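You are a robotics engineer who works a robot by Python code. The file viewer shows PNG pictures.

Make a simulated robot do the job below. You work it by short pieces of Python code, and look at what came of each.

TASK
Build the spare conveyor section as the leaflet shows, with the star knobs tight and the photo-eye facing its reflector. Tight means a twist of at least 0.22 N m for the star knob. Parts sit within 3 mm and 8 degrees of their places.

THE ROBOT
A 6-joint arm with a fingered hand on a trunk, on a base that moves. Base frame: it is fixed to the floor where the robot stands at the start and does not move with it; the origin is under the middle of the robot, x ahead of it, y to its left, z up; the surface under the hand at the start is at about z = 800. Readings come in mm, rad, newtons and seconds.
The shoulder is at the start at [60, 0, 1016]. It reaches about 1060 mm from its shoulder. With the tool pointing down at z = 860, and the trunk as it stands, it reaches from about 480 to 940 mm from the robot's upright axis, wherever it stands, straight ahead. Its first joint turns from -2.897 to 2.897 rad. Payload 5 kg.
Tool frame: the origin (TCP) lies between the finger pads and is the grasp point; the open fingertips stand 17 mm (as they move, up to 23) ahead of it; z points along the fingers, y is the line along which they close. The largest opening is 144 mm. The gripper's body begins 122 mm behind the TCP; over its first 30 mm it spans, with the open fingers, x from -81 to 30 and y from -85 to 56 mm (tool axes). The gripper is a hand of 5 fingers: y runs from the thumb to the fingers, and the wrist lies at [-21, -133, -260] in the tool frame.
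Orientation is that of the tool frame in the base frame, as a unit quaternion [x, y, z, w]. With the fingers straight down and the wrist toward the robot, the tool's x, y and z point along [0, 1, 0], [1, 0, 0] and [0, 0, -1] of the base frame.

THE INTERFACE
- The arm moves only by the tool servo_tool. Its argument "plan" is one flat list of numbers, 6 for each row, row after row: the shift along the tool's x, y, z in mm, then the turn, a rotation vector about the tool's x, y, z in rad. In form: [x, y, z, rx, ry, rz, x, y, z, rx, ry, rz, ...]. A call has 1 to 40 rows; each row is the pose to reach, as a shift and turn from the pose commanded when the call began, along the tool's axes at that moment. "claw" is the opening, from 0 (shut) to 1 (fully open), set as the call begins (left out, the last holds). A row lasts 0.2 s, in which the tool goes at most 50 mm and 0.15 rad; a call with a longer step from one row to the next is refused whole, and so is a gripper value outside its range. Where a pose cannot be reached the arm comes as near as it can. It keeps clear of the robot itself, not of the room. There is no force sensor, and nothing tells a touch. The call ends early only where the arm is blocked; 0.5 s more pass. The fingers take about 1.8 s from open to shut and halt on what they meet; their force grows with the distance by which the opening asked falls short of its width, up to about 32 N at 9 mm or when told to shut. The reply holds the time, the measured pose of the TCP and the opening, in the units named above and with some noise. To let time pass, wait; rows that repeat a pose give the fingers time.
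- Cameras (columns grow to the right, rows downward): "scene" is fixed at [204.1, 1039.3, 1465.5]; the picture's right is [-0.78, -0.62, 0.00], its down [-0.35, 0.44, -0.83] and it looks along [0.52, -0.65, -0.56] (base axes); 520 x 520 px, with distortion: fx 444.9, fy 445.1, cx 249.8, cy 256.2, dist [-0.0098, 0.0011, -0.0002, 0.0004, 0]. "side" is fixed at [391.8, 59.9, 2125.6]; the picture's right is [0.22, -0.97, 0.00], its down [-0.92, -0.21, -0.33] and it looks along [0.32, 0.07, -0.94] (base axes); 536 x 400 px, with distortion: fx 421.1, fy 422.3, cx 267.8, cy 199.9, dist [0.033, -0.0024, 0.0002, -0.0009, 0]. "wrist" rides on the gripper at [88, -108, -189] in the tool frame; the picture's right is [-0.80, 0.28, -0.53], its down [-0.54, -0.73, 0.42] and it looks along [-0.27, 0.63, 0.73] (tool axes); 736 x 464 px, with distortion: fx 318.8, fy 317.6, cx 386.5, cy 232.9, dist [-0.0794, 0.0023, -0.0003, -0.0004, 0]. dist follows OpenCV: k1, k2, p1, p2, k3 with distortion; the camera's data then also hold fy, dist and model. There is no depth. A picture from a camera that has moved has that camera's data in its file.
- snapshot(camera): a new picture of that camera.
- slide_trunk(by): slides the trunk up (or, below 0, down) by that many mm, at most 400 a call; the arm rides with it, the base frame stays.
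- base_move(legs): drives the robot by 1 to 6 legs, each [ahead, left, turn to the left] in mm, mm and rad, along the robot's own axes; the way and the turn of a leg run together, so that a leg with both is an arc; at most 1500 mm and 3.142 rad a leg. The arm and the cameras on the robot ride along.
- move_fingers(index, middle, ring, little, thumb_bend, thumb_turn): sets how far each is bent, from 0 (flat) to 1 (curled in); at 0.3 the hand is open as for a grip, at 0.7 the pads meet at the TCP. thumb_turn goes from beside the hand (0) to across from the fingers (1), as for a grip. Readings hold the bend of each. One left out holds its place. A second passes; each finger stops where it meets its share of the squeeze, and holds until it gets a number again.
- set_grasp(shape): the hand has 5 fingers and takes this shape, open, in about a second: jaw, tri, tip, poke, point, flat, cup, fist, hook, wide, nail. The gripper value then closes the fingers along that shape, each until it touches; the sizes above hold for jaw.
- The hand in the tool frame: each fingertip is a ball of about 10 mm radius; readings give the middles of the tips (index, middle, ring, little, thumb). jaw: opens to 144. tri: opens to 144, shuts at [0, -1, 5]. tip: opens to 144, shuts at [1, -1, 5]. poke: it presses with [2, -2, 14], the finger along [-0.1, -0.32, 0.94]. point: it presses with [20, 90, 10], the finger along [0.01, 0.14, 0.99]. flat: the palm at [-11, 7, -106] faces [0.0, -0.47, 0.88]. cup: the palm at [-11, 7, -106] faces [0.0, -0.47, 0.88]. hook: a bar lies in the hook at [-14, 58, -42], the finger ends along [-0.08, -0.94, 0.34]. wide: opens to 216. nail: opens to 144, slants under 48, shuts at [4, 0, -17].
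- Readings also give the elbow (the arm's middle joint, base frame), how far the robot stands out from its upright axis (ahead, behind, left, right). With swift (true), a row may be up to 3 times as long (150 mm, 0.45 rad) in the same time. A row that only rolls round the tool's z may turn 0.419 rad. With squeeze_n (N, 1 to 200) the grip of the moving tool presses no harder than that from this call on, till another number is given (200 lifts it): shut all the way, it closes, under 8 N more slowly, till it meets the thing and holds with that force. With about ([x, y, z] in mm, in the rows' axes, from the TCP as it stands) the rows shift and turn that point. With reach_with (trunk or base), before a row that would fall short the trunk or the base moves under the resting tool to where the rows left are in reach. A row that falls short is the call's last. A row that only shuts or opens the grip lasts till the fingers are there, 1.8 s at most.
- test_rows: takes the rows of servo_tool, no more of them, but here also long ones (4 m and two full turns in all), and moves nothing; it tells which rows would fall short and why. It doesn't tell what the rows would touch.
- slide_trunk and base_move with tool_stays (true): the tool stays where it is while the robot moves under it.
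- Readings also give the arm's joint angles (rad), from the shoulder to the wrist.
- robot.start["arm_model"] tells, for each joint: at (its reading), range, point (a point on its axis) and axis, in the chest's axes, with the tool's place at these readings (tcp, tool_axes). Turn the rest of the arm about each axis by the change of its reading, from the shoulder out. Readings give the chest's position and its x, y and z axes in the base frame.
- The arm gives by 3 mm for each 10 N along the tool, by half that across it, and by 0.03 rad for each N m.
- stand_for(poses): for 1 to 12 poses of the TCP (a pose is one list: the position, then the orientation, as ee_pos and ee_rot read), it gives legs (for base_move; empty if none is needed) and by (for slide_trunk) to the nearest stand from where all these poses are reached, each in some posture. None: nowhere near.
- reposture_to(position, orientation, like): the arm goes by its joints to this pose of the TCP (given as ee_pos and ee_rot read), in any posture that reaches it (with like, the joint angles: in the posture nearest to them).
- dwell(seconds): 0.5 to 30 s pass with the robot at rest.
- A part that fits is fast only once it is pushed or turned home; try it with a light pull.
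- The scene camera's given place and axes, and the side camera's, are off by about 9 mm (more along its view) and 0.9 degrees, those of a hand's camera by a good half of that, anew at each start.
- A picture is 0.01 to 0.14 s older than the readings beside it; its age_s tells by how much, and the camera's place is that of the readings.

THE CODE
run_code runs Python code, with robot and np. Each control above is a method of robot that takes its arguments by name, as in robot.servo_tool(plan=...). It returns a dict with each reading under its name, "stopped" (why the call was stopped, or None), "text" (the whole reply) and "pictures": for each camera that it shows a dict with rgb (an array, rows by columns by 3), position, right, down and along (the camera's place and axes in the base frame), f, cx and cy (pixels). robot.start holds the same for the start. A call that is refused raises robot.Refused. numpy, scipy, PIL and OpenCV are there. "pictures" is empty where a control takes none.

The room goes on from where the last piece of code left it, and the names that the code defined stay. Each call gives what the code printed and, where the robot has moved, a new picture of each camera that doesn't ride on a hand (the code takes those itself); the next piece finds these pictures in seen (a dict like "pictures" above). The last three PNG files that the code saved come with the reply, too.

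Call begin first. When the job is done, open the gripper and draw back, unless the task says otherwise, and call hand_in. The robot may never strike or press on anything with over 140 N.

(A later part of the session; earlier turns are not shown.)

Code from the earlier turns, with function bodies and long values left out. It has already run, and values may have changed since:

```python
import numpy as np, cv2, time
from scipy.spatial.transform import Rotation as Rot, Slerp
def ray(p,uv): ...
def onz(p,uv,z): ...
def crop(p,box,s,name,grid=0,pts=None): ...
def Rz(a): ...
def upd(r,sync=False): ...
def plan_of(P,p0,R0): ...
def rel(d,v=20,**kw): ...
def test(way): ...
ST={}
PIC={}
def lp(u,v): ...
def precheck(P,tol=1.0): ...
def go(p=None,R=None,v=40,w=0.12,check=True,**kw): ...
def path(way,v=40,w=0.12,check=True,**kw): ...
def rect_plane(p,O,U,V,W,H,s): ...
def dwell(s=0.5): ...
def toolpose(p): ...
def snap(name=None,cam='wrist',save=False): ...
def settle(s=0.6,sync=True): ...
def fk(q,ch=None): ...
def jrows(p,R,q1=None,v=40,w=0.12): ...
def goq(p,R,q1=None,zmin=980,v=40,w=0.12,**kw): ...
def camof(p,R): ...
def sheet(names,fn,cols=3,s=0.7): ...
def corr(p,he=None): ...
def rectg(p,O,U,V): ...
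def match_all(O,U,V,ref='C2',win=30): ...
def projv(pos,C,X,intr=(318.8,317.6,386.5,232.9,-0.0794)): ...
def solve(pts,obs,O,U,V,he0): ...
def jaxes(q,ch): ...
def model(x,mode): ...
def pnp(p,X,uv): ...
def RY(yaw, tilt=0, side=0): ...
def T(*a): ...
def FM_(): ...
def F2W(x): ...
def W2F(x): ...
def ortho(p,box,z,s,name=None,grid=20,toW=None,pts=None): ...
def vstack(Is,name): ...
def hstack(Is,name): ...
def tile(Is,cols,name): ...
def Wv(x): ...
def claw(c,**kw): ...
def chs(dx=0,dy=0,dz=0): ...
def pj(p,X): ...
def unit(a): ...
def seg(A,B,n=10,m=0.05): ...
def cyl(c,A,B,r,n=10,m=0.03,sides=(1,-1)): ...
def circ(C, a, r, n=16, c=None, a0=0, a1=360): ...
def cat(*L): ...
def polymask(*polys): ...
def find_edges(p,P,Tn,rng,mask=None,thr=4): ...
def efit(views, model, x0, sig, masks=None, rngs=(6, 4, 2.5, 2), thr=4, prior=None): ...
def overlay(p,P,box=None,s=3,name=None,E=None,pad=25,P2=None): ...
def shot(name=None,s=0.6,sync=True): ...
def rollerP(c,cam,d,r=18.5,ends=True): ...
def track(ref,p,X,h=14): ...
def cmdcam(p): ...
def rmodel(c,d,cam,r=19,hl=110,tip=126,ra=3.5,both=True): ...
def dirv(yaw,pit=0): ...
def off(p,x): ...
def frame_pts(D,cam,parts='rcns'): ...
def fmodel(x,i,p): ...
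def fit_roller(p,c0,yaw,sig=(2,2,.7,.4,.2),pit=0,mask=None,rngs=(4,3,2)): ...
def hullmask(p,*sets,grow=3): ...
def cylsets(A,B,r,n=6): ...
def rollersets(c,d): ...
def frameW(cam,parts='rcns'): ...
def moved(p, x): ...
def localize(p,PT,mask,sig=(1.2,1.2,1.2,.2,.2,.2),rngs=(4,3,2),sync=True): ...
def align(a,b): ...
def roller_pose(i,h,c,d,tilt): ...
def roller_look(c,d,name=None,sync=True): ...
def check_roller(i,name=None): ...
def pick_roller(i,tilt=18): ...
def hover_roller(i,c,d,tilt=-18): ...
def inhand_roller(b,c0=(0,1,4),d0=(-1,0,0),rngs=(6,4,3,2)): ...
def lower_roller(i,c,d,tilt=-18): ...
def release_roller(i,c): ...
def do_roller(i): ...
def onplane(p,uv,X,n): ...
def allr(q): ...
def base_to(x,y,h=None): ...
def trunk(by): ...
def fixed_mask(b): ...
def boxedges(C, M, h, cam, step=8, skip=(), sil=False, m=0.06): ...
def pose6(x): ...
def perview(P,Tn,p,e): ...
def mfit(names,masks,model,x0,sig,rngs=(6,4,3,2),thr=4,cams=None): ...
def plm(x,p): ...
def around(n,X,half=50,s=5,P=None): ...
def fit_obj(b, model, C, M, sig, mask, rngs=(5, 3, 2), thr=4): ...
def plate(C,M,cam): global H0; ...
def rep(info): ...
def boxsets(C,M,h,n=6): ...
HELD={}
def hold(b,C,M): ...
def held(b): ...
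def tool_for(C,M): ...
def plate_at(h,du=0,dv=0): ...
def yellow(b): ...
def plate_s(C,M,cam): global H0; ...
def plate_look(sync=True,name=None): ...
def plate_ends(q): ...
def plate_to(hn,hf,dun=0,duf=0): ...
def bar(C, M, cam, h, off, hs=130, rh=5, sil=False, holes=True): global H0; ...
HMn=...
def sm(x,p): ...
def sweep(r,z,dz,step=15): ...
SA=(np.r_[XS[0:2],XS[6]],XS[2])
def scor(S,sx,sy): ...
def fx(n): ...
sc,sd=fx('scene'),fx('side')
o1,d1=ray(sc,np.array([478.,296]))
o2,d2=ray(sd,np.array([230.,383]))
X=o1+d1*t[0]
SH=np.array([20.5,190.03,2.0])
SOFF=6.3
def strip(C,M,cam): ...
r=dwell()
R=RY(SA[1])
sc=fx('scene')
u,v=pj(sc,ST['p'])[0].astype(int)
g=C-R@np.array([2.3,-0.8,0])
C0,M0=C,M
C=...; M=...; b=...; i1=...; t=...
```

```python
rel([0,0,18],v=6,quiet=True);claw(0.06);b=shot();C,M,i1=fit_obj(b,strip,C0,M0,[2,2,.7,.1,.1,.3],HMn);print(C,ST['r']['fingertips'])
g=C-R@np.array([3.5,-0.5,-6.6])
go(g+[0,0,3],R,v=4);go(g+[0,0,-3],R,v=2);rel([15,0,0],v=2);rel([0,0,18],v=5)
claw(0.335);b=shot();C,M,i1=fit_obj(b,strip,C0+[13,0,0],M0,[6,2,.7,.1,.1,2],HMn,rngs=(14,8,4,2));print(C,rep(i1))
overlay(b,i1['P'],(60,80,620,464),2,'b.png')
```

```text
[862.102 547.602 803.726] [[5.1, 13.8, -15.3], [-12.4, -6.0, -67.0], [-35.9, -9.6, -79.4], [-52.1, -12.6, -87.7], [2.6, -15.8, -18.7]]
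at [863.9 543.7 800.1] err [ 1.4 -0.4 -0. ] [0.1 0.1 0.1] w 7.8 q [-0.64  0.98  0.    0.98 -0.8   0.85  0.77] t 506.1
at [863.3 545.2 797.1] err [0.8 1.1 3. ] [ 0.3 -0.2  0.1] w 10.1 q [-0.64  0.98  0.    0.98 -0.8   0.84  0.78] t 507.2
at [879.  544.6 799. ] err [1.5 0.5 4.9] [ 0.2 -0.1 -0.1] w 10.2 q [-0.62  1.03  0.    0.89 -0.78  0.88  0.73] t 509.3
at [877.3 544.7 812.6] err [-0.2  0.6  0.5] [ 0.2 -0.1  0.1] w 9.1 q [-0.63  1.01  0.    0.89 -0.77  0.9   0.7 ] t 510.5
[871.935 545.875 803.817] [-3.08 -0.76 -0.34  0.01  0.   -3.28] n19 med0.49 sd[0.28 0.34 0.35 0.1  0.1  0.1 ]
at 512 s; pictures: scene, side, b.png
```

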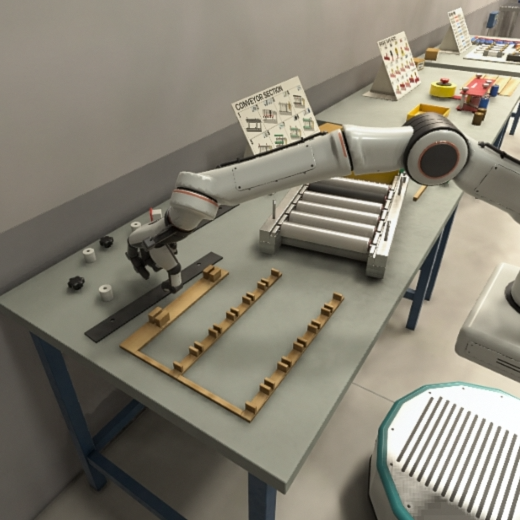

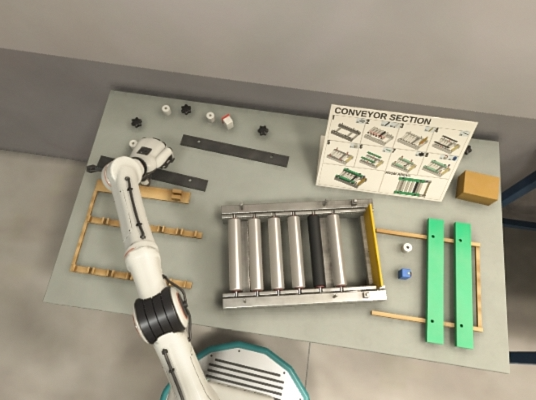

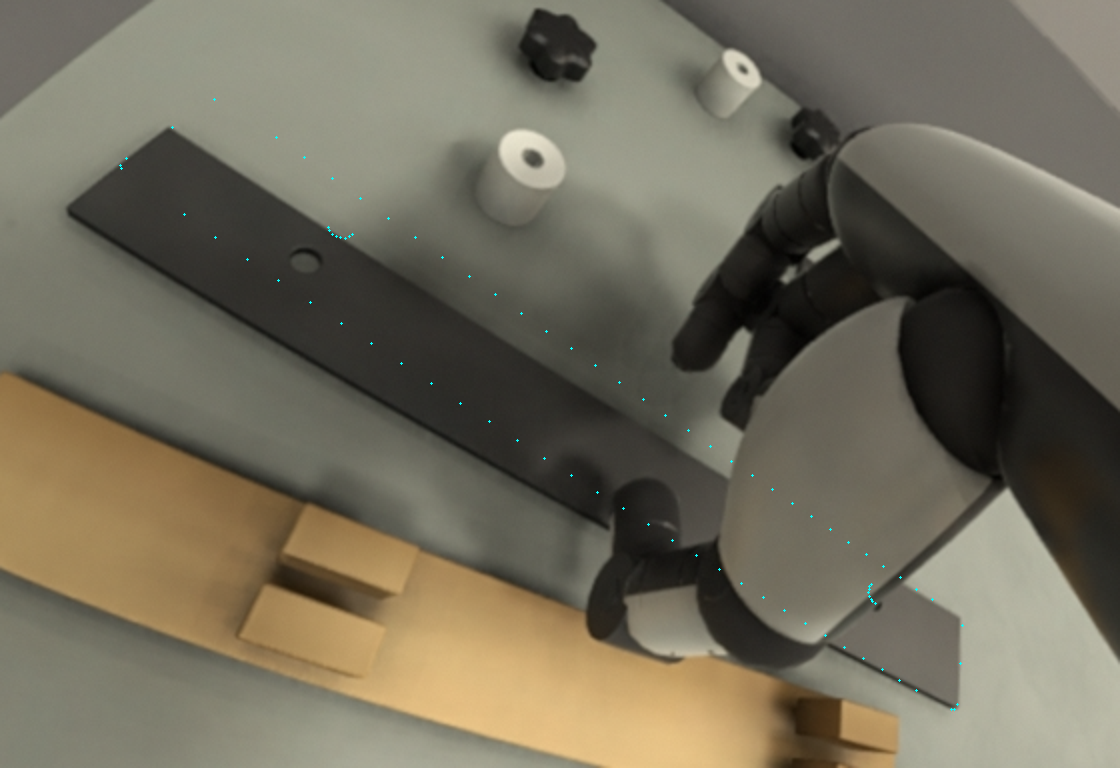

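```python
C,M,i1=fit_obj(b,strip,C0,M0,[3,2,.7,.1,.1,1],HMn,rngs=(6,4,2));print(C,rep(i1))
g=C-R@np.array([2.3,-1.5,-7.7])
go(g+[0,0,8],R,v=6,quiet=True);b=shot();C,M,i1=fit_obj(b,strip,C0,M0,[3,2,.7,.1,.1,1],HMn);g=C-R@np.array([2.3,-1.5,-7.7])
go(g+[0,0,-2.5],R,v=3);b=shot(sync=False);C,M,i1=fit_obj(b,strip,C0,M0,[2,2,2,.1,.1,.3],HMn);print((C-b['tp'])@b['tR'],ST['r']['fingertips'])
r=claw(0,squeeze_n=12);r=dwell();print(r['width'],r['fingertips'])
b=shot('SA1',sync=False);C,M,i1=fit_obj(b,strip,C0,M0,[2,2,2,1,2,1],HMn);print(C,(C-b['tp'])@b['tR'],rep(i1));hold(b,C,M)
rel([0,0,12],v=6);b2=shot('SA2',sync=False);print(ST['r']['width'],ST['r']['fingertips'])
C,M,i2=fit_obj(b2,strip,*held(b2),[2,2,4,3,3,1],HMn,rngs=(10,6,3,2));print(C,rep(i2))
vstack([overlay(b,i1['P'],(60,120,620,450),2),overlay(b2,i2['P'],(60,120,620,450),2)],'a.png')
```

```text
[861.713 546.716 803.839] [-0.32  0.13 -0.32 -0.01 -0.01  0.  ] n56 med0.07 sd[0.15 0.22 0.27 0.08 0.1  0.06]
at [865.2 545.3 795.7] err [0.5 0.5 2.3] [0.2 0.2 0. ] w 44.6 q [-0.64  0.99  0.    0.97 -0.79  0.85  0.78] t 514.8
[ 3.065 -2.447 -8.3  ] [[1.1, 34.6, -15.9], [-12.4, -6.0, -67.0], [-35.9, -9.6, -79.4], [-52.1, -12.6, -87.7], [2.3, -35.3, -18.2]]
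33.2 [[2.8, 25.9, -15.7], [-12.5, -4.9, -79.4], [-35.3, -8.5, -88.9], [-52.2, -10.3, -97.2], [1.9, -30.6, -18.2]]
[861.861 546.7   803.811] [ 3.243 -2.047 -8.901] [-0.17  0.12 -0.35 -0.09 -0.07 -0.02] n53 med0.10 sd[0.19 0.39 0.33 0.17 0.49 0.1 ]
at [863.3 544.7 805.9] err [-1.4 -0.1  0.5] [ 0.2  0.2 -0.1] w 30.8 q [-0.64  0.97  0.    0.97 -0.79  0.86  0.76] t 518.6
30.8 [[2.7, 26.5, -14.7], [-12.4, -3.5, -83.1], [-36.3, -5.7, -93.2], [-53.1, -6.9, -99.0], [2.6, -30.5, -17.8]]
[861.322 546.769 814.22 ] [ 0.07  0.36 -0.99 -2.96  0.04 -0.34] n53 med0.10 sd[0.23 0.54 0.41 0.21 0.55 0.12]
at 519 s; pictures: scene, side, a.png
```

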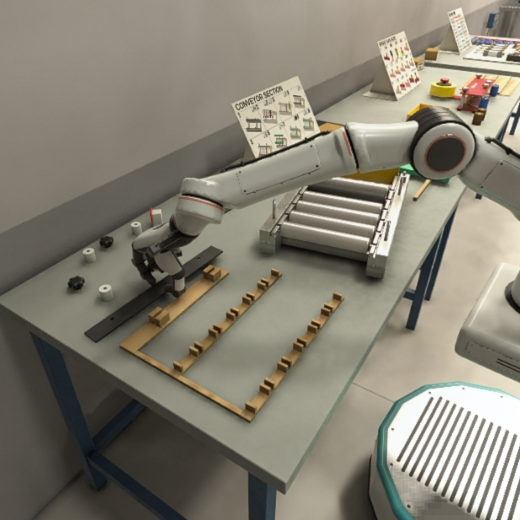

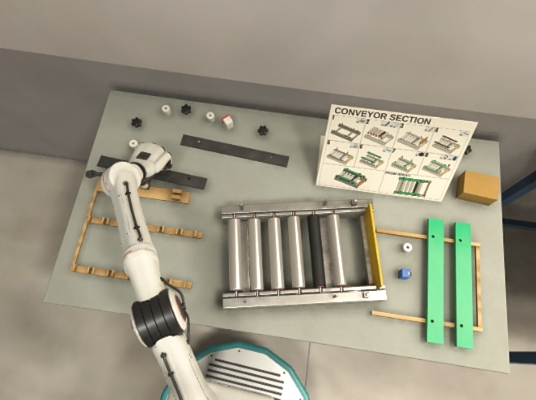

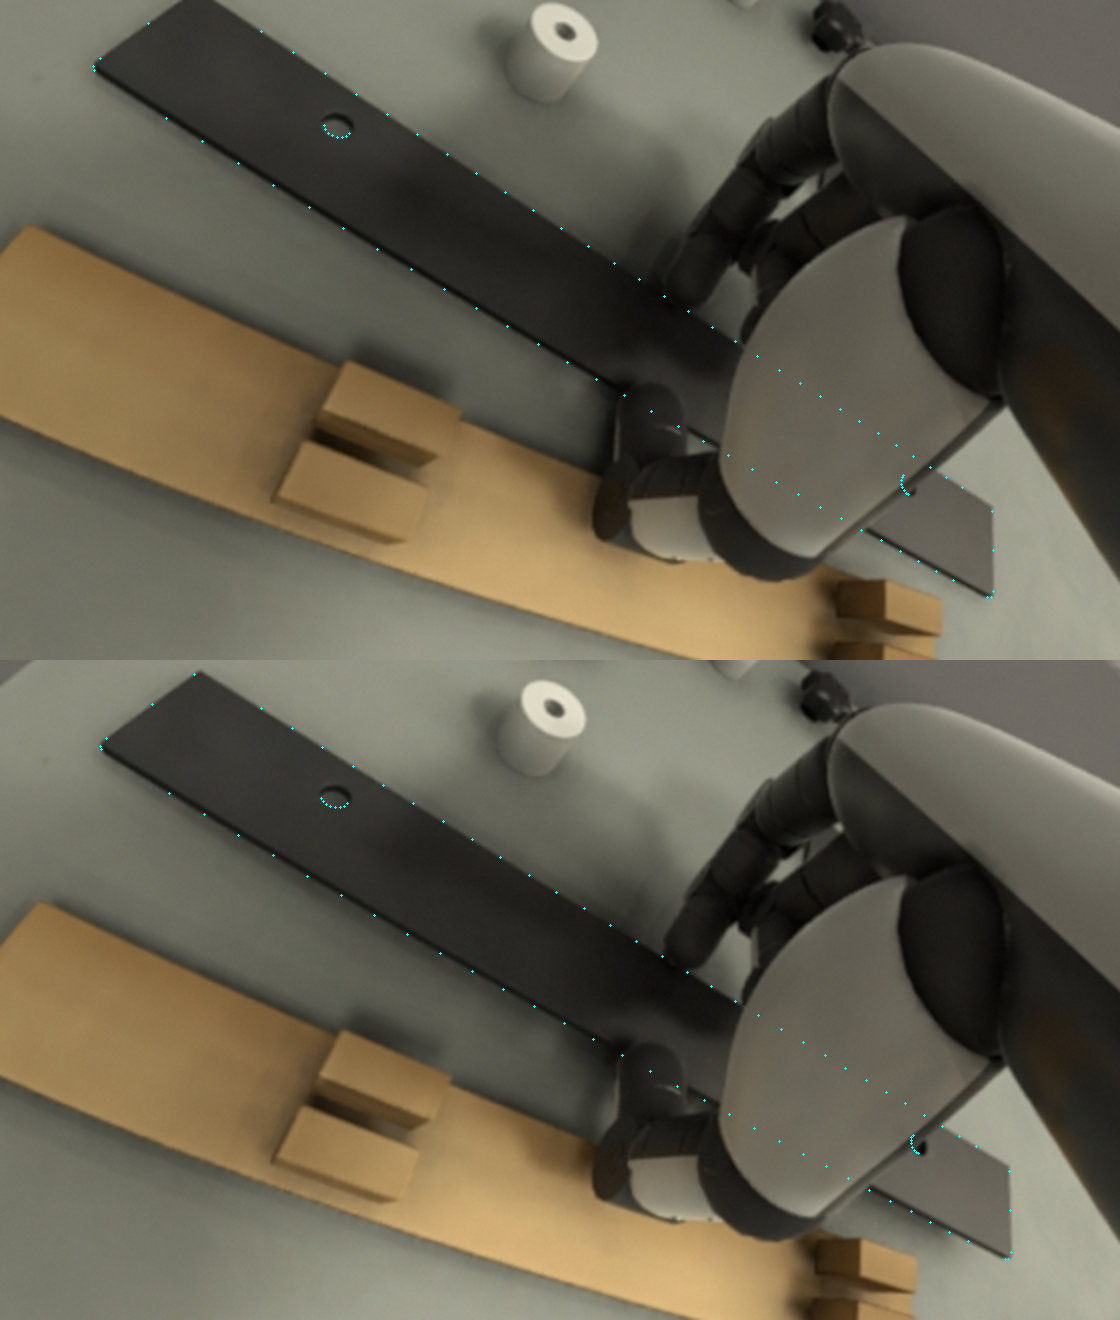

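```python
hold(b2,C,M)
def strip_hand(name=None,rngs=(10,6,3,2)):
    b=shot(name,sync=False);M0=HELD['M'].copy()
    C,M,i=fit_obj(b,strip,*held(b),[2,2,3,4,2,1.5],HMn,rngs=rngs);hold(b,C,M)
    print('c',HELD['c'].round(1),'dM',np.degrees(Rot.from_matrix(M0.T@HELD['M']).as_rotvec()).round(2),'end z',(C+M[:,1]*190)[2].round(1),(C-M[:,1]*190)[2].round(1),i['n'],i['med'],ST['r']['fingertips'][0],ST['r']['fingertips'][4])
    return b,i['P']
rel([0,0,10],v=5,quiet=True);b,P=strip_hand()
dwell(2);b,P=strip_hand()
overlay(b,P,(60,120,620,450),2,'a.png')
```

```text
c [ 3.4 -2.1 -7.8] dM [-2.66  0.26 -0.11] end z 803.6 841.5 47 0.05 [3.4, 25.4, -14.8] [2.6, -30.5, -17.8]
c [ 3.4 -2.1 -7.8] dM [-0.    0.   -0.01] end z 803.6 841.5 47 0.07 [3.4, 25.4, -14.8] [2.6, -30.5, -17.8]
at 523 s; pictures: scene, side, a.png
```

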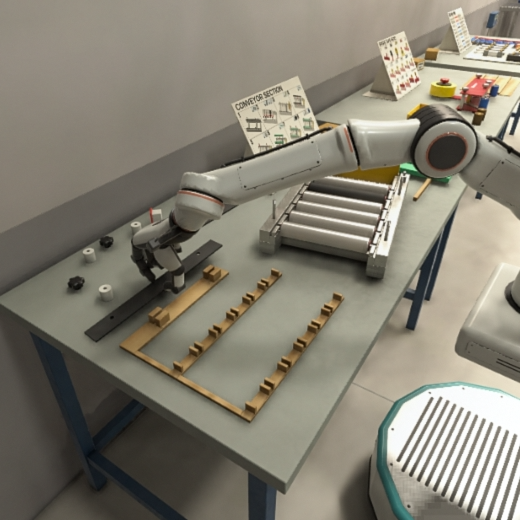

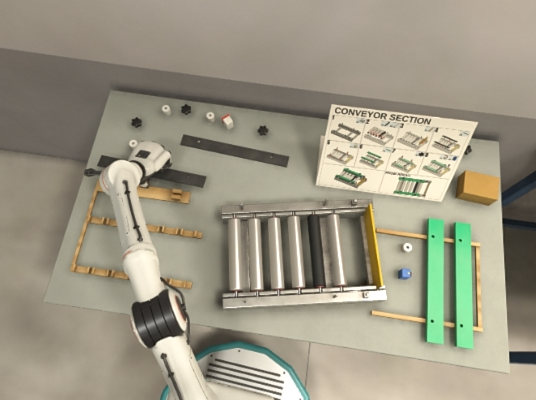

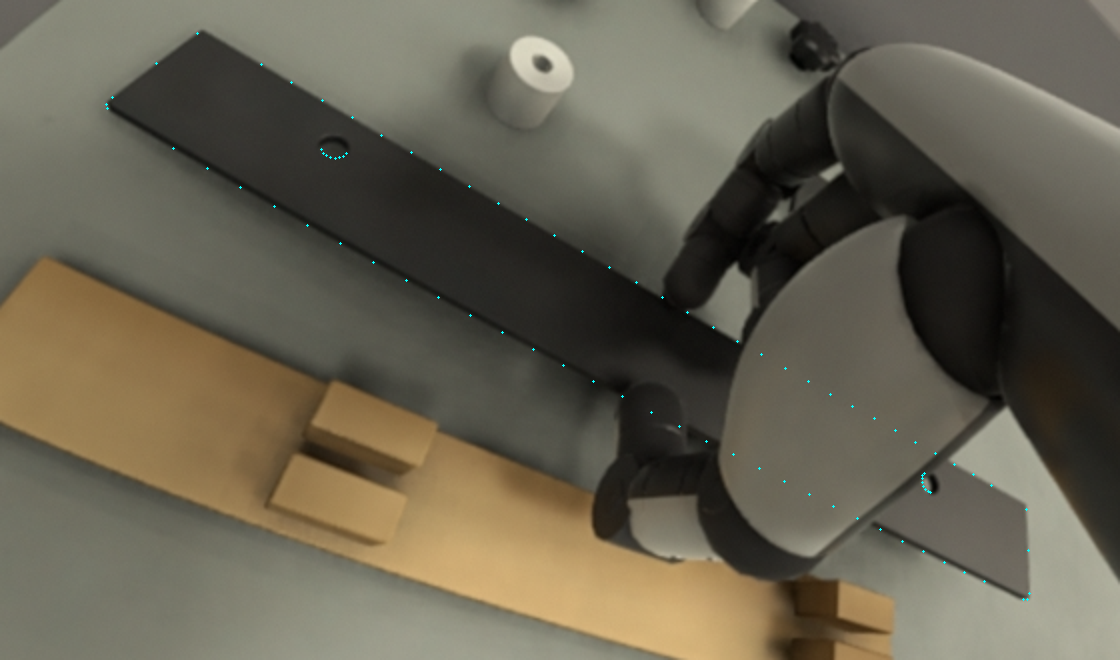

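```python
rel([0,0,-15],v=4,quiet=True);b,P=strip_hand(rngs=(16,10,6,3,2))
r=claw(0,squeeze_n=30);dwell();b,P=strip_hand()
rel([0,0,10],v=4,quiet=True);b,P=strip_hand(rngs=(16,10,6,3,2))
hstack([overlay(b,P,(60,120,620,450),2).crop((0,0,1120,660)),crop(b,(340,230,450,395),4,None)],'a.png')
```

```text
c [ 4.  -1.9 -7.6] dM [ 3.89 -0.29 -0.07] end z 803.2 815.3 54 0.09 [3.4, 25.4, -14.8] [2.6, -30.5, -17.8]
c [ 3.6 -2.3 -7.5] dM [ 0.03 -1.29  1.51] end z 803.1 815.0 53 0.13 [3.4, 25.4, -14.8] [1.2, -28.6, -17.0]
c [ 3.3 -2.4 -7.4] dM [-2.07  0.15  0.06] end z 803.6 830.0 47 0.06 [3.4, 25.4, -14.8] [1.2, -28.6, -17.0]
at 528 s; pictures: scene, side, a.png
```

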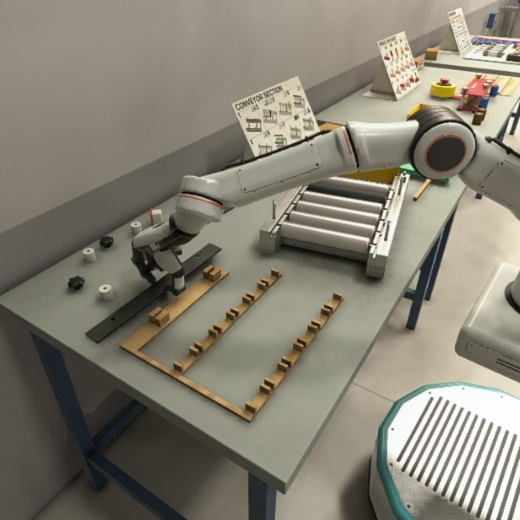

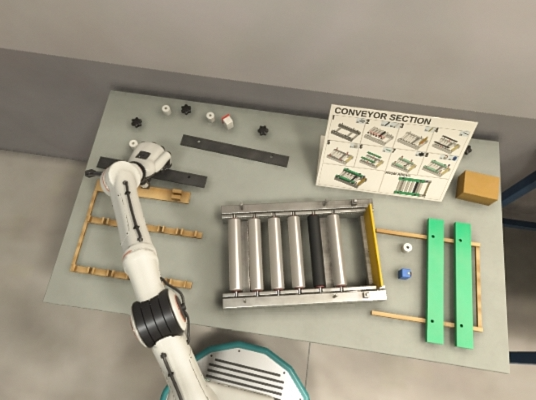

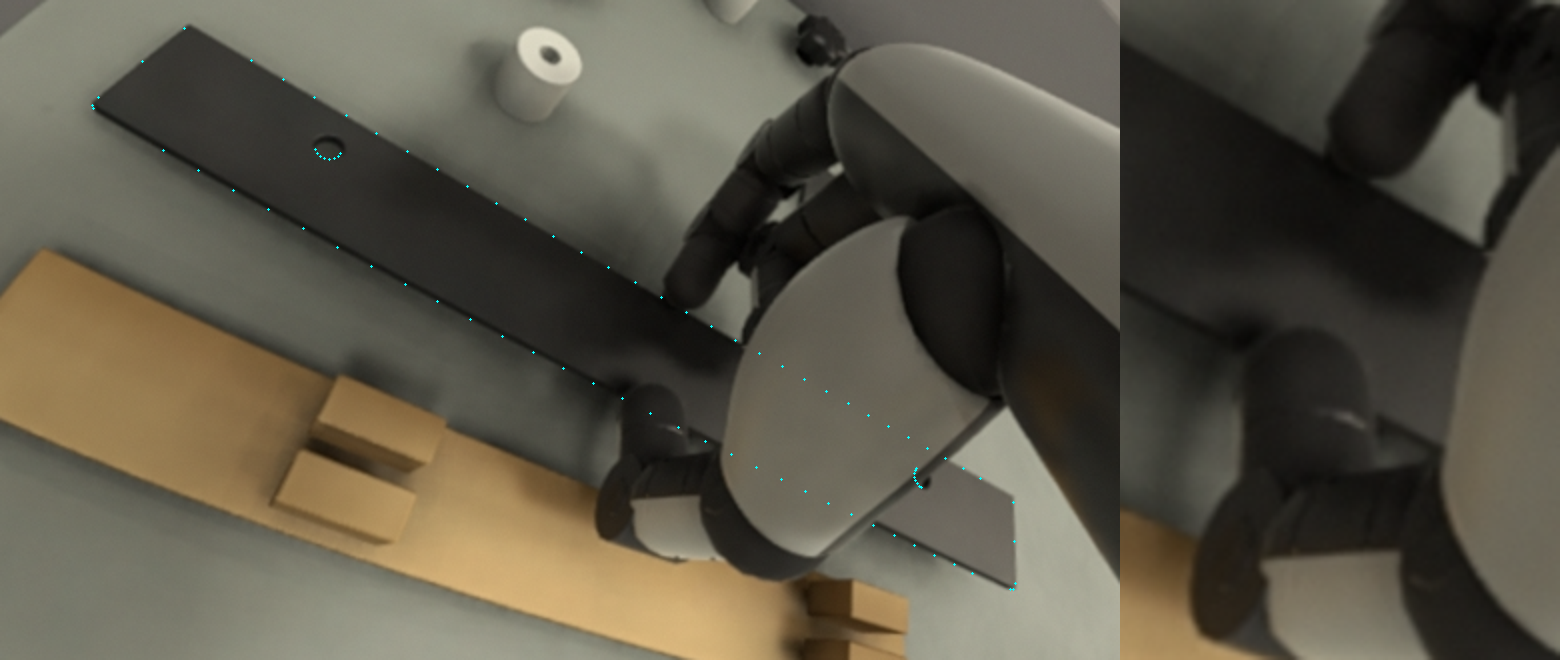

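```python
for k in range(4):
    rel([0,0,7],v=4,quiet=True);b,P=strip_hand(rngs=(14,10,6,3,2))
print(HELD)
overlay(b,P,(60,120,620,450),2,'a.png')
```

```text
c [ 3.9 -2.1 -7.2] dM [-0.53  0.13 -0.32] end z 810.2 839.6 51 0.08 [3.4, 25.4, -14.8] [2.4, -28.5, -17.0]
c [ 3.5 -2.2 -7.4] dM [ 0.    0.33 -0.  ] end z 816.5 846.0 50 0.11 [3.4, 25.4, -14.8] [2.4, -28.5, -17.0]
c [ 3.4 -2.2 -7.4] dM [-0.08  0.11  0.04] end z 824.2 854.3 50 0.09 [3.4, 25.4, -14.8] [2.4, -28.5, -17.0]
c [ 3.6 -0.5 -6.9] dM [-1.45  2.87 -2.89] end z 826.7 866.6 52 0.06 [2.9, 25.6, -14.2] [3.5, -29.0, -17.3]
{'c': array([ 3.641, -0.506, -6.927]), 'M': array([[-0.044,  0.994,  0.104],
       [ 0.999,  0.04 ,  0.037],
       [ 0.032,  0.106, -0.994]])}
at 534 s; pictures: scene, side, a.png
```

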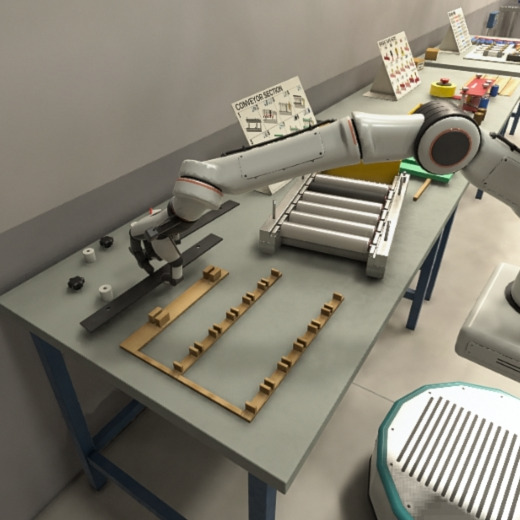

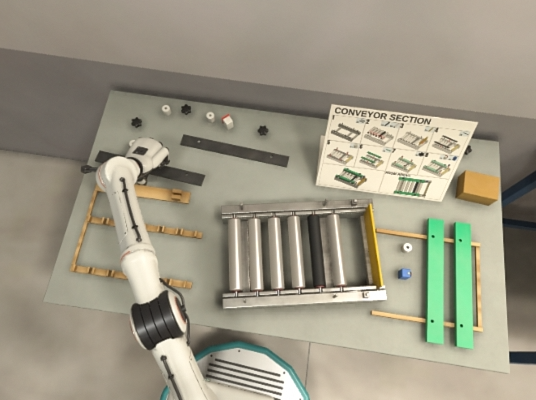

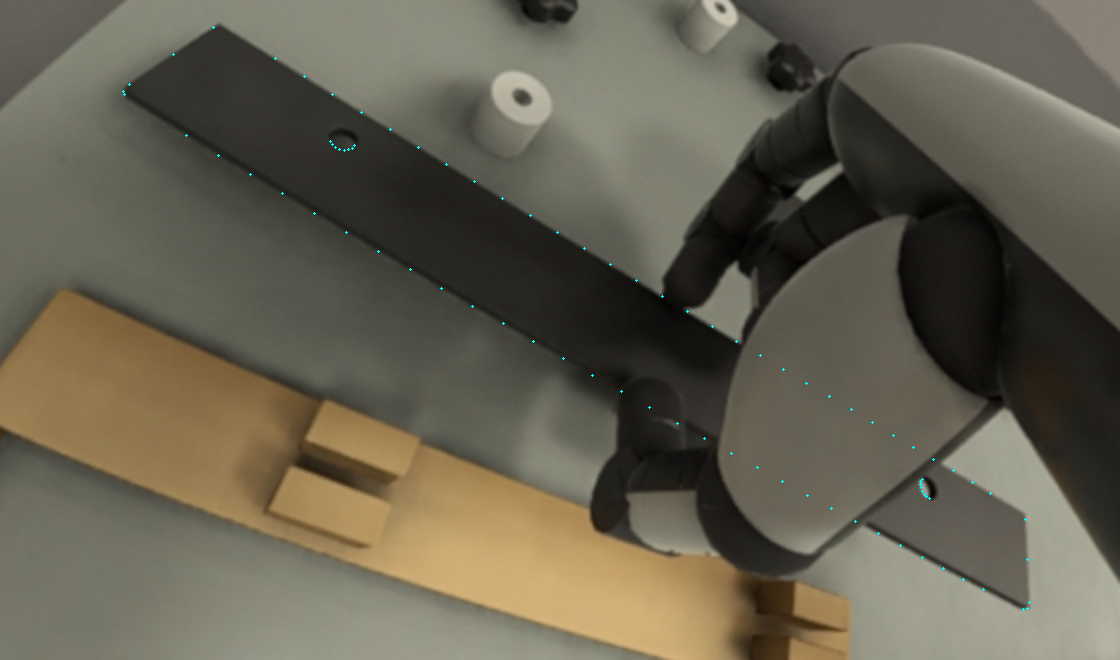

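```python
b=shot();C,M=held(b)
go(*tool_for([863,547,812],Rz(-1)),v=5,w=.015,quiet=True);b,P=strip_hand()
claw(0,squeeze_n=12);dwell();b,P=strip_hand()
for d_ in[(0,0,4),(4,0,0),(0,5,0),(-4,0,0),(0,-5,0),(0,0,-3),(0,0,5),(0,0,5)]:
    rel(d_,v=3,quiet=True);b,P=strip_hand()
```

```text
c [ 4.9 -0.4 -6. ] dM [-2.04 -0.3   1.78] end z 802.2 816.6 54 0.07 [3.8, 25.6, -14.1] [3.2, -28.0, -16.3]
c [ 4.3 -1.5 -6.5] dM [ 0.18 -1.33  0.45] end z 803.0 816.6 53 0.09 [4.3, 24.9, -14.8] [2.4, -29.4, -17.1]
c [ 4.1 -1.5 -6.4] dM [-1.06 -0.27 -0.62] end z 803.3 824.9 52 0.08 [2.6, 24.3, -15.1] [2.4, -29.4, -17.1]
c [ 4.3 -1.5 -6.3] dM [-0.26 -0.09 -0.64] end z 804.1 826.7 48 0.07 [2.6, 24.3, -15.1] [2.4, -29.4, -17.1]
c [ 3.8 -1.8 -6.3] dM [ 0.07 -0.33  2.19] end z 802.8 825.2 50 0.07 [2.6, 24.3, -15.1] [0.5, -28.6, -17.1]
c [ 3.8 -1.9 -6.4] dM [ 0.03 -0.03  0.09] end z 803.1 825.6 52 0.07 [2.6, 24.3, -15.1] [0.5, -28.6, -17.1]
c [ 3.8 -1.8 -6.5] dM [ 0.25  0.24 -1.3 ] end z 803.8 824.7 52 0.07 [2.6, 24.3, -15.1] [2.0, -29.2, -16.5]
c [ 4.2 -1.7 -6.3] dM [ 0.47 -0.22 -0.13] end z 803.3 820.8 54 0.07 [2.6, 24.3, -15.1] [2.0, -29.2, -16.5]
c [ 3.3 -1.9 -6.7] dM [-0.91  0.53  0.16] end z 803.9 827.0 48 0.1 [2.6, 24.3, -15.1] [2.0, -29.2, -16.5]
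c [ 2.8 -1.9 -6.7] dM [-1.48  0.18  0.06] end z 807.0 840.1 47 0.09 [2.6, 24.3, -15.1] [2.0, -29.2, -16.5]
at 549 s; pictures: scene, side
```

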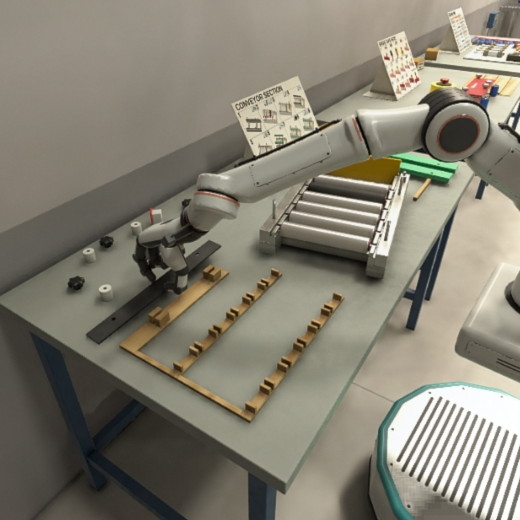

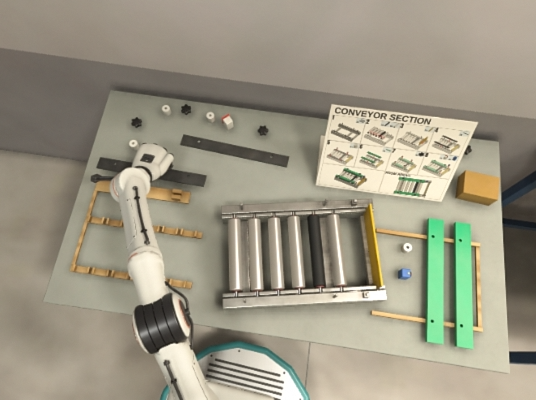

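```python
b=shot();C,M=held(b);R=RY(-1)
go(np.array([862,547,807.])-R@HELD['c'],R,v=3,w=.015);b,P=strip_hand(rngs=(20,14,10,6,3,2))
rel([0,0,-3],v=2);b,P=strip_hand();claw(0.335);dwell();rel([0,0,30],v=6)
b=shot();C0,M0,i1=fit_obj(b,strip,C0,M0,[5,5,.7,.1,.1,2],HMn,rngs=(12,8,4,2));print(C0,rep(i1))
claw(0.22);r=dwell();print(r['fingertips'],r['bend'])
for kw in[dict(little=0.8),dict(little=0.72),dict(ring=0.8),dict(ring=0.76),dict(middle=0.8)]:
    r=robot.move_fingers(**kw);upd(r);print(kw,r['fingertips'],r['bend'],r['shape'])
b=snap();overlay(b,i1['P'],(60,80,620,450),2,'a.png')
```

```text
at [865.5 544.6 798.1] err [ 1.6  0.4 -2.2] [0.2 0.2 0.4] w 29.7 q [-0.63  0.99  0.    0.96 -0.79  0.85  0.76] t 552.0
c [ 3.9 -2.1 -7.1] dM [ 9.7  -0.73  0.15] end z 802.8 809.5 51 0.06 [2.3, 23.8, -15.3] [2.0, -29.2, -16.5]
at [866.2 545.3 798. ] err [2.3 1.1 0.7] [0.2 0.2 0.4] w 29.3 q [-0.63  0.99  0.    0.96 -0.79  0.85  0.77] t 553.4
c [ 3.8 -2.1 -7.2] dM [ 0.75 -0.25  1.76] end z 802.7 804.3 53 0.08 [5.2, 24.8, -14.9] [2.3, -28.2, -16.7]
at [866.5 545.2 825.8] err [ 2.6  1.  -1.5] [0.2 0.1 0.4] w 49.2 q [-0.63  0.96  0.    0.95 -0.78  0.9   0.71] t 557.4
[864.224 546.436 804.545] [ 2.2  -0.11  0.38 -0.01 -0.01  2.2 ] n55 med0.08 sd[0.16 0.22 0.29 0.09 0.1  0.06]
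[[3.0, 26.3, -15.3], [-12.8, -5.8, -67.0], [-34.7, -9.7, -78.9], [-51.3, -13.0, -87.8], [3.0, -27.3, -17.3]] [0.71, 0.93, 0.95, 0.96, 0.48, 1.0]
{'little': 0.8} [[3.0, 26.3, -15.3], [-12.8, -5.8, -67.0], [-34.7, -9.7, -78.9], [-50.4, -11.4, -79.8], [2.9, -28.7, -17.1]] [0.71, 0.93, 0.95, 0.92, 0.48, 1.0] fingers
{'little': 0.72} [[3.0, 26.3, -15.3], [-12.8, -5.8, -67.0], [-34.7, -9.7, -78.9], [-50.9, -10.1, -70.6], [2.9, -28.7, -17.1]] [0.71, 0.93, 0.95, 0.88, 0.48, 1.0] fingers
{'ring': 0.8} [[3.0, 26.3, -15.3], [-12.8, -5.8, -67.0], [-36.8, -11.7, -69.5], [-50.6, -9.6, -64.1], [2.9, -28.7, -17.1]] [0.71, 0.93, 0.91, 0.86, 0.48, 1.0] fingers
{'ring': 0.76} [[3.0, 26.3, -15.3], [-12.8, -5.8, -67.0], [-34.4, -12.5, -58.7], [-51.3, -11.0, -58.6], [2.9, -28.7, -17.1]] [0.71, 0.93, 0.88, 0.85, 0.48, 1.0] fingers
{'middle': 0.8} [[2.9, 26.7, -16.1], [-13.5, -9.6, -60.5], [-34.4, -14.2, -50.7], [-50.8, -10.8, -52.0], [2.9, -28.7, -17.1]] [0.71, 0.91, 0.85, 0.83, 0.48, 1.0] fingers
at 566 s; pictures: scene, side, a.png
```

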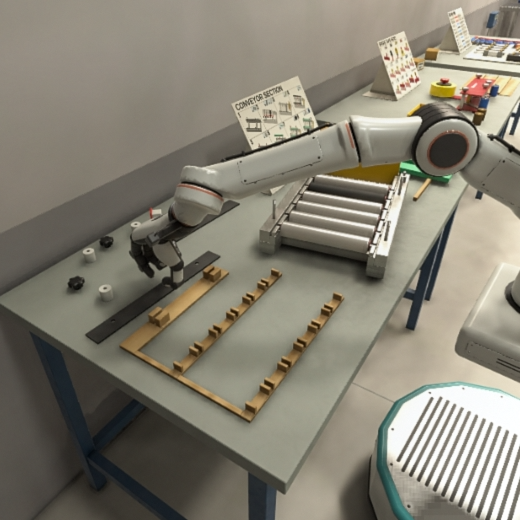

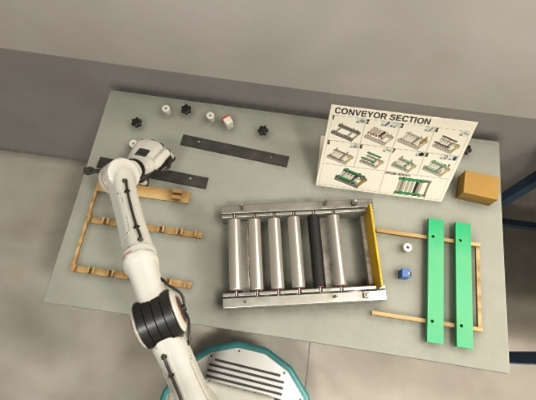

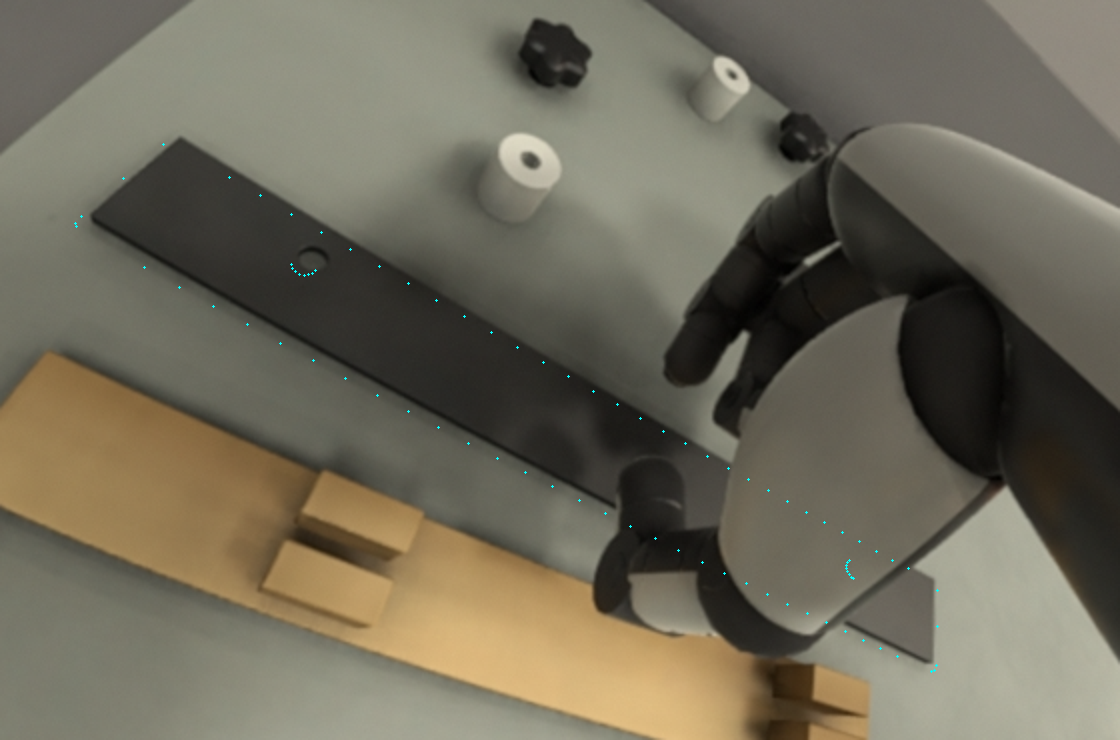

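```python
for k in range(4):
    r=dwell(3);print(r['fingertips'][1:4],r['bend'])
r=robot.move_fingers(middle=0.76,ring=0.74,little=0.69);upd(r)
for k in range(3):
    r=dwell(2);print(r['fingertips'],r['bend'])
```

```text
[[-13.9, -14.4, -42.3], [-34.8, -12.6, -29.1], [-53.0, -5.4, -34.1]] [0.71, 0.85, 0.8, 0.77, 0.48, 1.0]
[[-12.7, -13.8, -24.2], [-36.2, -8.7, -14.4], [-57.1, 7.1, -21.2]] [0.71, 0.8, 0.76, 0.72, 0.48, 1.0]
[[-12.9, -13.7, -23.0], [-36.2, -8.7, -14.4], [-57.1, 7.1, -21.2]] [0.71, 0.8, 0.76, 0.72, 0.48, 1.0]
[[-12.9, -13.7, -23.0], [-36.2, -8.7, -14.4], [-57.1, 7.1, -21.2]] [0.71, 0.8, 0.76, 0.72, 0.48, 1.0]
[[4.3, 26.5, -16.7], [-14.0, -6.9, -10.8], [-36.7, -2.0, -9.6], [-60.5, 15.2, -17.4], [2.9, -28.7, -17.1]] [0.71, 0.76, 0.74, 0.69, 0.48, 1.0]
[[4.3, 26.5, -16.7], [-14.0, -6.9, -10.8], [-36.7, -2.0, -9.6], [-60.5, 15.2, -17.4], [2.9, -28.7, -17.1]] [0.71, 0.76, 0.74, 0.69, 0.48, 1.0]
[[4.3, 26.5, -16.7], [-14.0, -6.9, -10.8], [-36.7, -2.0, -9.6], [-60.5, 15.2, -17.4], [2.9, -28.7, -17.1]] [0.71, 0.76, 0.74, 0.69, 0.48, 1.0]
at 586 s; pictures: scene, side
```

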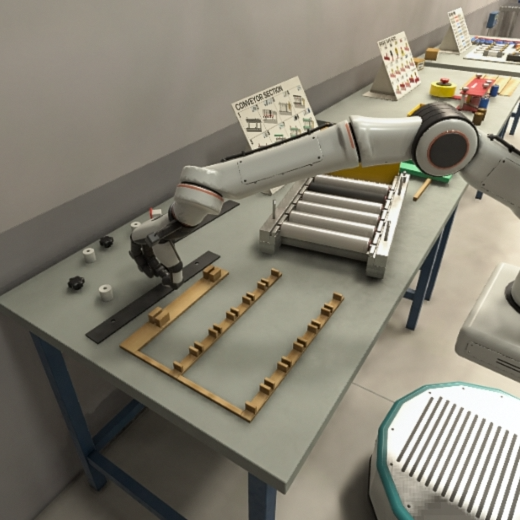

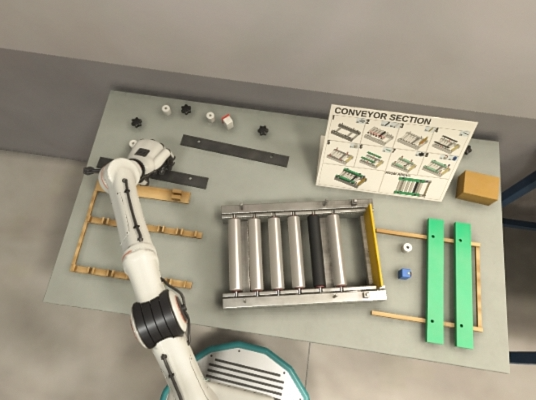

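```python
def grab_strip(C0,M0,xo=12,name=None):
    yaw=np.degrees(np.arctan2(M0[1,0],M0[0,0]));R=RY(yaw);T0=np.array([xo,-1.5,-7.7])
    go(C0-R@T0+[0,0,22],R,v=15,w=.05,quiet=True);b=shot();C,M,i1=fit_obj(b,strip,C0,M0,[3,3,.7,.1,.1,1],HMn);print(C,rep(i1))
    yaw=np.degrees(np.arctan2(M[1,0],M[0,0]));R=RY(yaw)
    go(C-R@T0+[0,0,7],R,v=6,quiet=True);b=shot();C,M,i1=fit_obj(b,strip,C,M,[3,3,.7,.1,.1,1],HMn)
    go(C-R@T0+[0,0,-2.5],R,v=3,quiet=True);b=shot(sync=False);C,M,i1=fit_obj(b,strip,C,M,[2,2,2,.1,.1,.3],HMn);print((C-b['tp'])@b['tR'],ST['r']['fingertips'])
    r=claw(0,squeeze_n=12);r=dwell();print(r['width'],r['fingertips'])
    b=shot(name,sync=False);C,M,i1=fit_obj(b,strip,C,M,[2,2,2,1,2,1],HMn);hold(b,C,M);print(HELD['c'])
    upd(robot.move_fingers(little=0.705));r=dwell(8);print(r['fingertips'],r['bend'])
    for k in range(3):
        rel([0,0,9],v=4,quiet=True);b,P=strip_hand(rngs=(14,10,6,3,2))
    return b,P
r=robot.set_grasp(shape='nail');upd(r);claw(0.335,squeeze_n=200);dwell(1);print(ST['r']['fingertips'])
b,P=grab_strip(C0,M0);overlay(b,P,(60,80,620,450),2,'a.png')
```

```text
[[2.0, 33.3, -16.0], [-12.8, -4.1, -67.0], [-36.4, -10.0, -79.3], [-52.1, -11.9, -87.5], [1.2, -34.8, -17.4]]
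[863.977 546.997 803.072] [-0.24  0.57 -1.47  0.03  0.   -0.04] n56 med0.07 sd[0.19 0.24 0.34 0.09 0.1  0.07]
[11.231 -1.786 -8.172] [[2.0, 33.3, -16.0], [-12.8, -4.1, -67.0], [-36.4, -10.0, -79.3], [-51.3, -11.5, -87.6], [1.2, -34.8, -17.4]]
32.4 [[3.3, 25.7, -16.3], [-12.4, -3.6, -80.6], [-35.3, -8.1, -89.9], [-51.3, -8.9, -98.3], [1.2, -30.3, -16.5]]
[11.88  -2.104 -8.593]
[[3.3, 25.7, -16.3], [-11.6, -3.6, -82.9], [-35.8, -5.0, -92.8], [-50.7, -7.9, -94.3], [1.2, -30.3, -16.5]] [0.71, 1.0, 1.0, 0.99, 0.48, 1.0]
c [12.2 -1.4 -7.7] dM [-2.21  0.97 -0.4 ] end z 802.4 818.0 53 0.07 [3.0, 26.4, -15.3] [2.2, -29.5, -17.7]
c [11.1 -1.5 -7.5] dM [-1.86  0.81  0.13] end z 803.6 832.6 47 0.06 [3.0, 26.4, -15.3] [2.2, -29.5, -17.7]
c [11.  -1.2 -7.1] dM [-2.38  0.53 -0.13] end z 804.7 848.7 46 0.06 [3.0, 26.4, -15.3] [2.2, -29.5, -17.7]
at 611 s; pictures: scene, side, a.png
```

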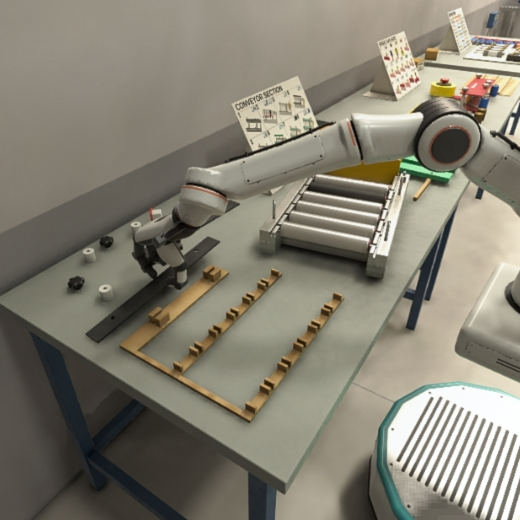

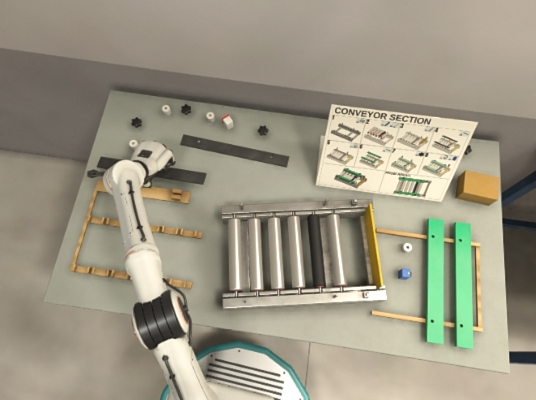

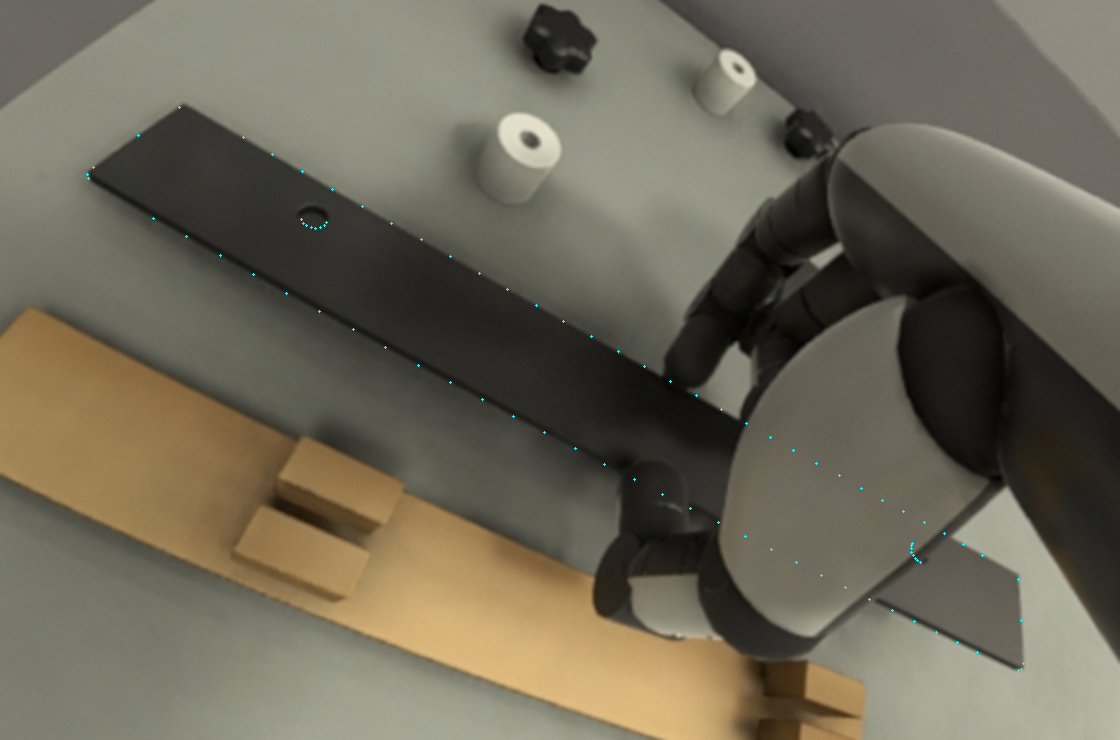

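```python
print(ST['r']['fingertips'],ST['r']['bend'])
rel([0,0,-20],v=4,quiet=True);b,P=strip_hand(rngs=(20,14,10,6,3,2))
r=upd(robot.move_fingers(middle=0.9,ring=0.88,little=0.705));print(r['text'])
for k in range(3):
    r=dwell(3);print(r['fingertips'],r['bend'])
b,P=strip_hand()
```

```text
[[3.0, 26.4, -15.3], [-11.6, -3.6, -82.9], [-35.8, -5.0, -92.8], [-50.7, -7.9, -94.3], [2.2, -29.5, -17.7]] [0.71, 1.0, 1.0, 0.99, 0.48, 1.0]
c [11.9 -0.9 -7.7] dM [5.38 0.14 0.04] end z 803.9 812.1 50 0.07 [3.0, 26.4, -15.3] [2.5, -28.8, -17.7]
t: 613.6
ee_pos: [863.9, 536.5, 801.5]
ee_rot: [0.7, 0.715, 0.001, 0.0]
width: 39.3
shape: fingers
bend: [0.71, 0.97, 0.97, 0.95, 0.48, 1.0]
fingertips: [[3.0, 26.4, -15.3], [-13.9, -5.7, -76.7], [-36.2, -7.2, -83.7], [-52.2, -8.3, -86.5], [2.5, -28.8, -17.7]]
joint angles: [-0.621, 0.956, 0.0, 1.012, -0.771, 0.806, 0.74]
elbow: [409.3, 279.9, 1186.6]
trunk travel left (down, up): [-423.0, 167.0]
robot x, y, heading: [96.7, 101.6, -0.0]
stands out: [852.0, 319.0, 539.0, 319.0]
chest position: [98.4, 101.2, 1014.3]
chest axes: [[1.0, 0.0, -0.0017], [0.0, 1.0, -0.0018], [0.0017, 0.0018, 1.0]]
[[3.0, 26.4, -15.3], [-13.9, -5.7, -76.7], [-36.2, -7.2, -83.7], [-51.7, -8.4, -85.0], [2.5, -28.8, -17.7]] [0.71, 0.98, 0.97, 0.95, 0.48, 1.0]
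[[3.0, 26.4, -15.3], [-13.9, -5.7, -76.7], [-36.2, -7.2, -83.7], [-51.7, -8.4, -85.0], [2.5, -28.8, -17.7]] [0.71, 0.98, 0.97, 0.95, 0.48, 1.0]
[[3.0, 26.4, -15.3], [-13.9, -5.7, -76.7], [-36.2, -7.2, -83.7], [-51.7, -8.4, -85.0], [2.5, -28.8, -17.7]] [0.71, 0.98, 0.97, 0.95, 0.48, 1.0]
c [12.1 -0.9 -7.6] dM [-0.04 -0.1  -0.03] end z 803.7 812.2 51 0.09 [3.0, 26.4, -15.3] [2.5, -28.8, -17.7]
at 623 s; pictures: scene, side
```

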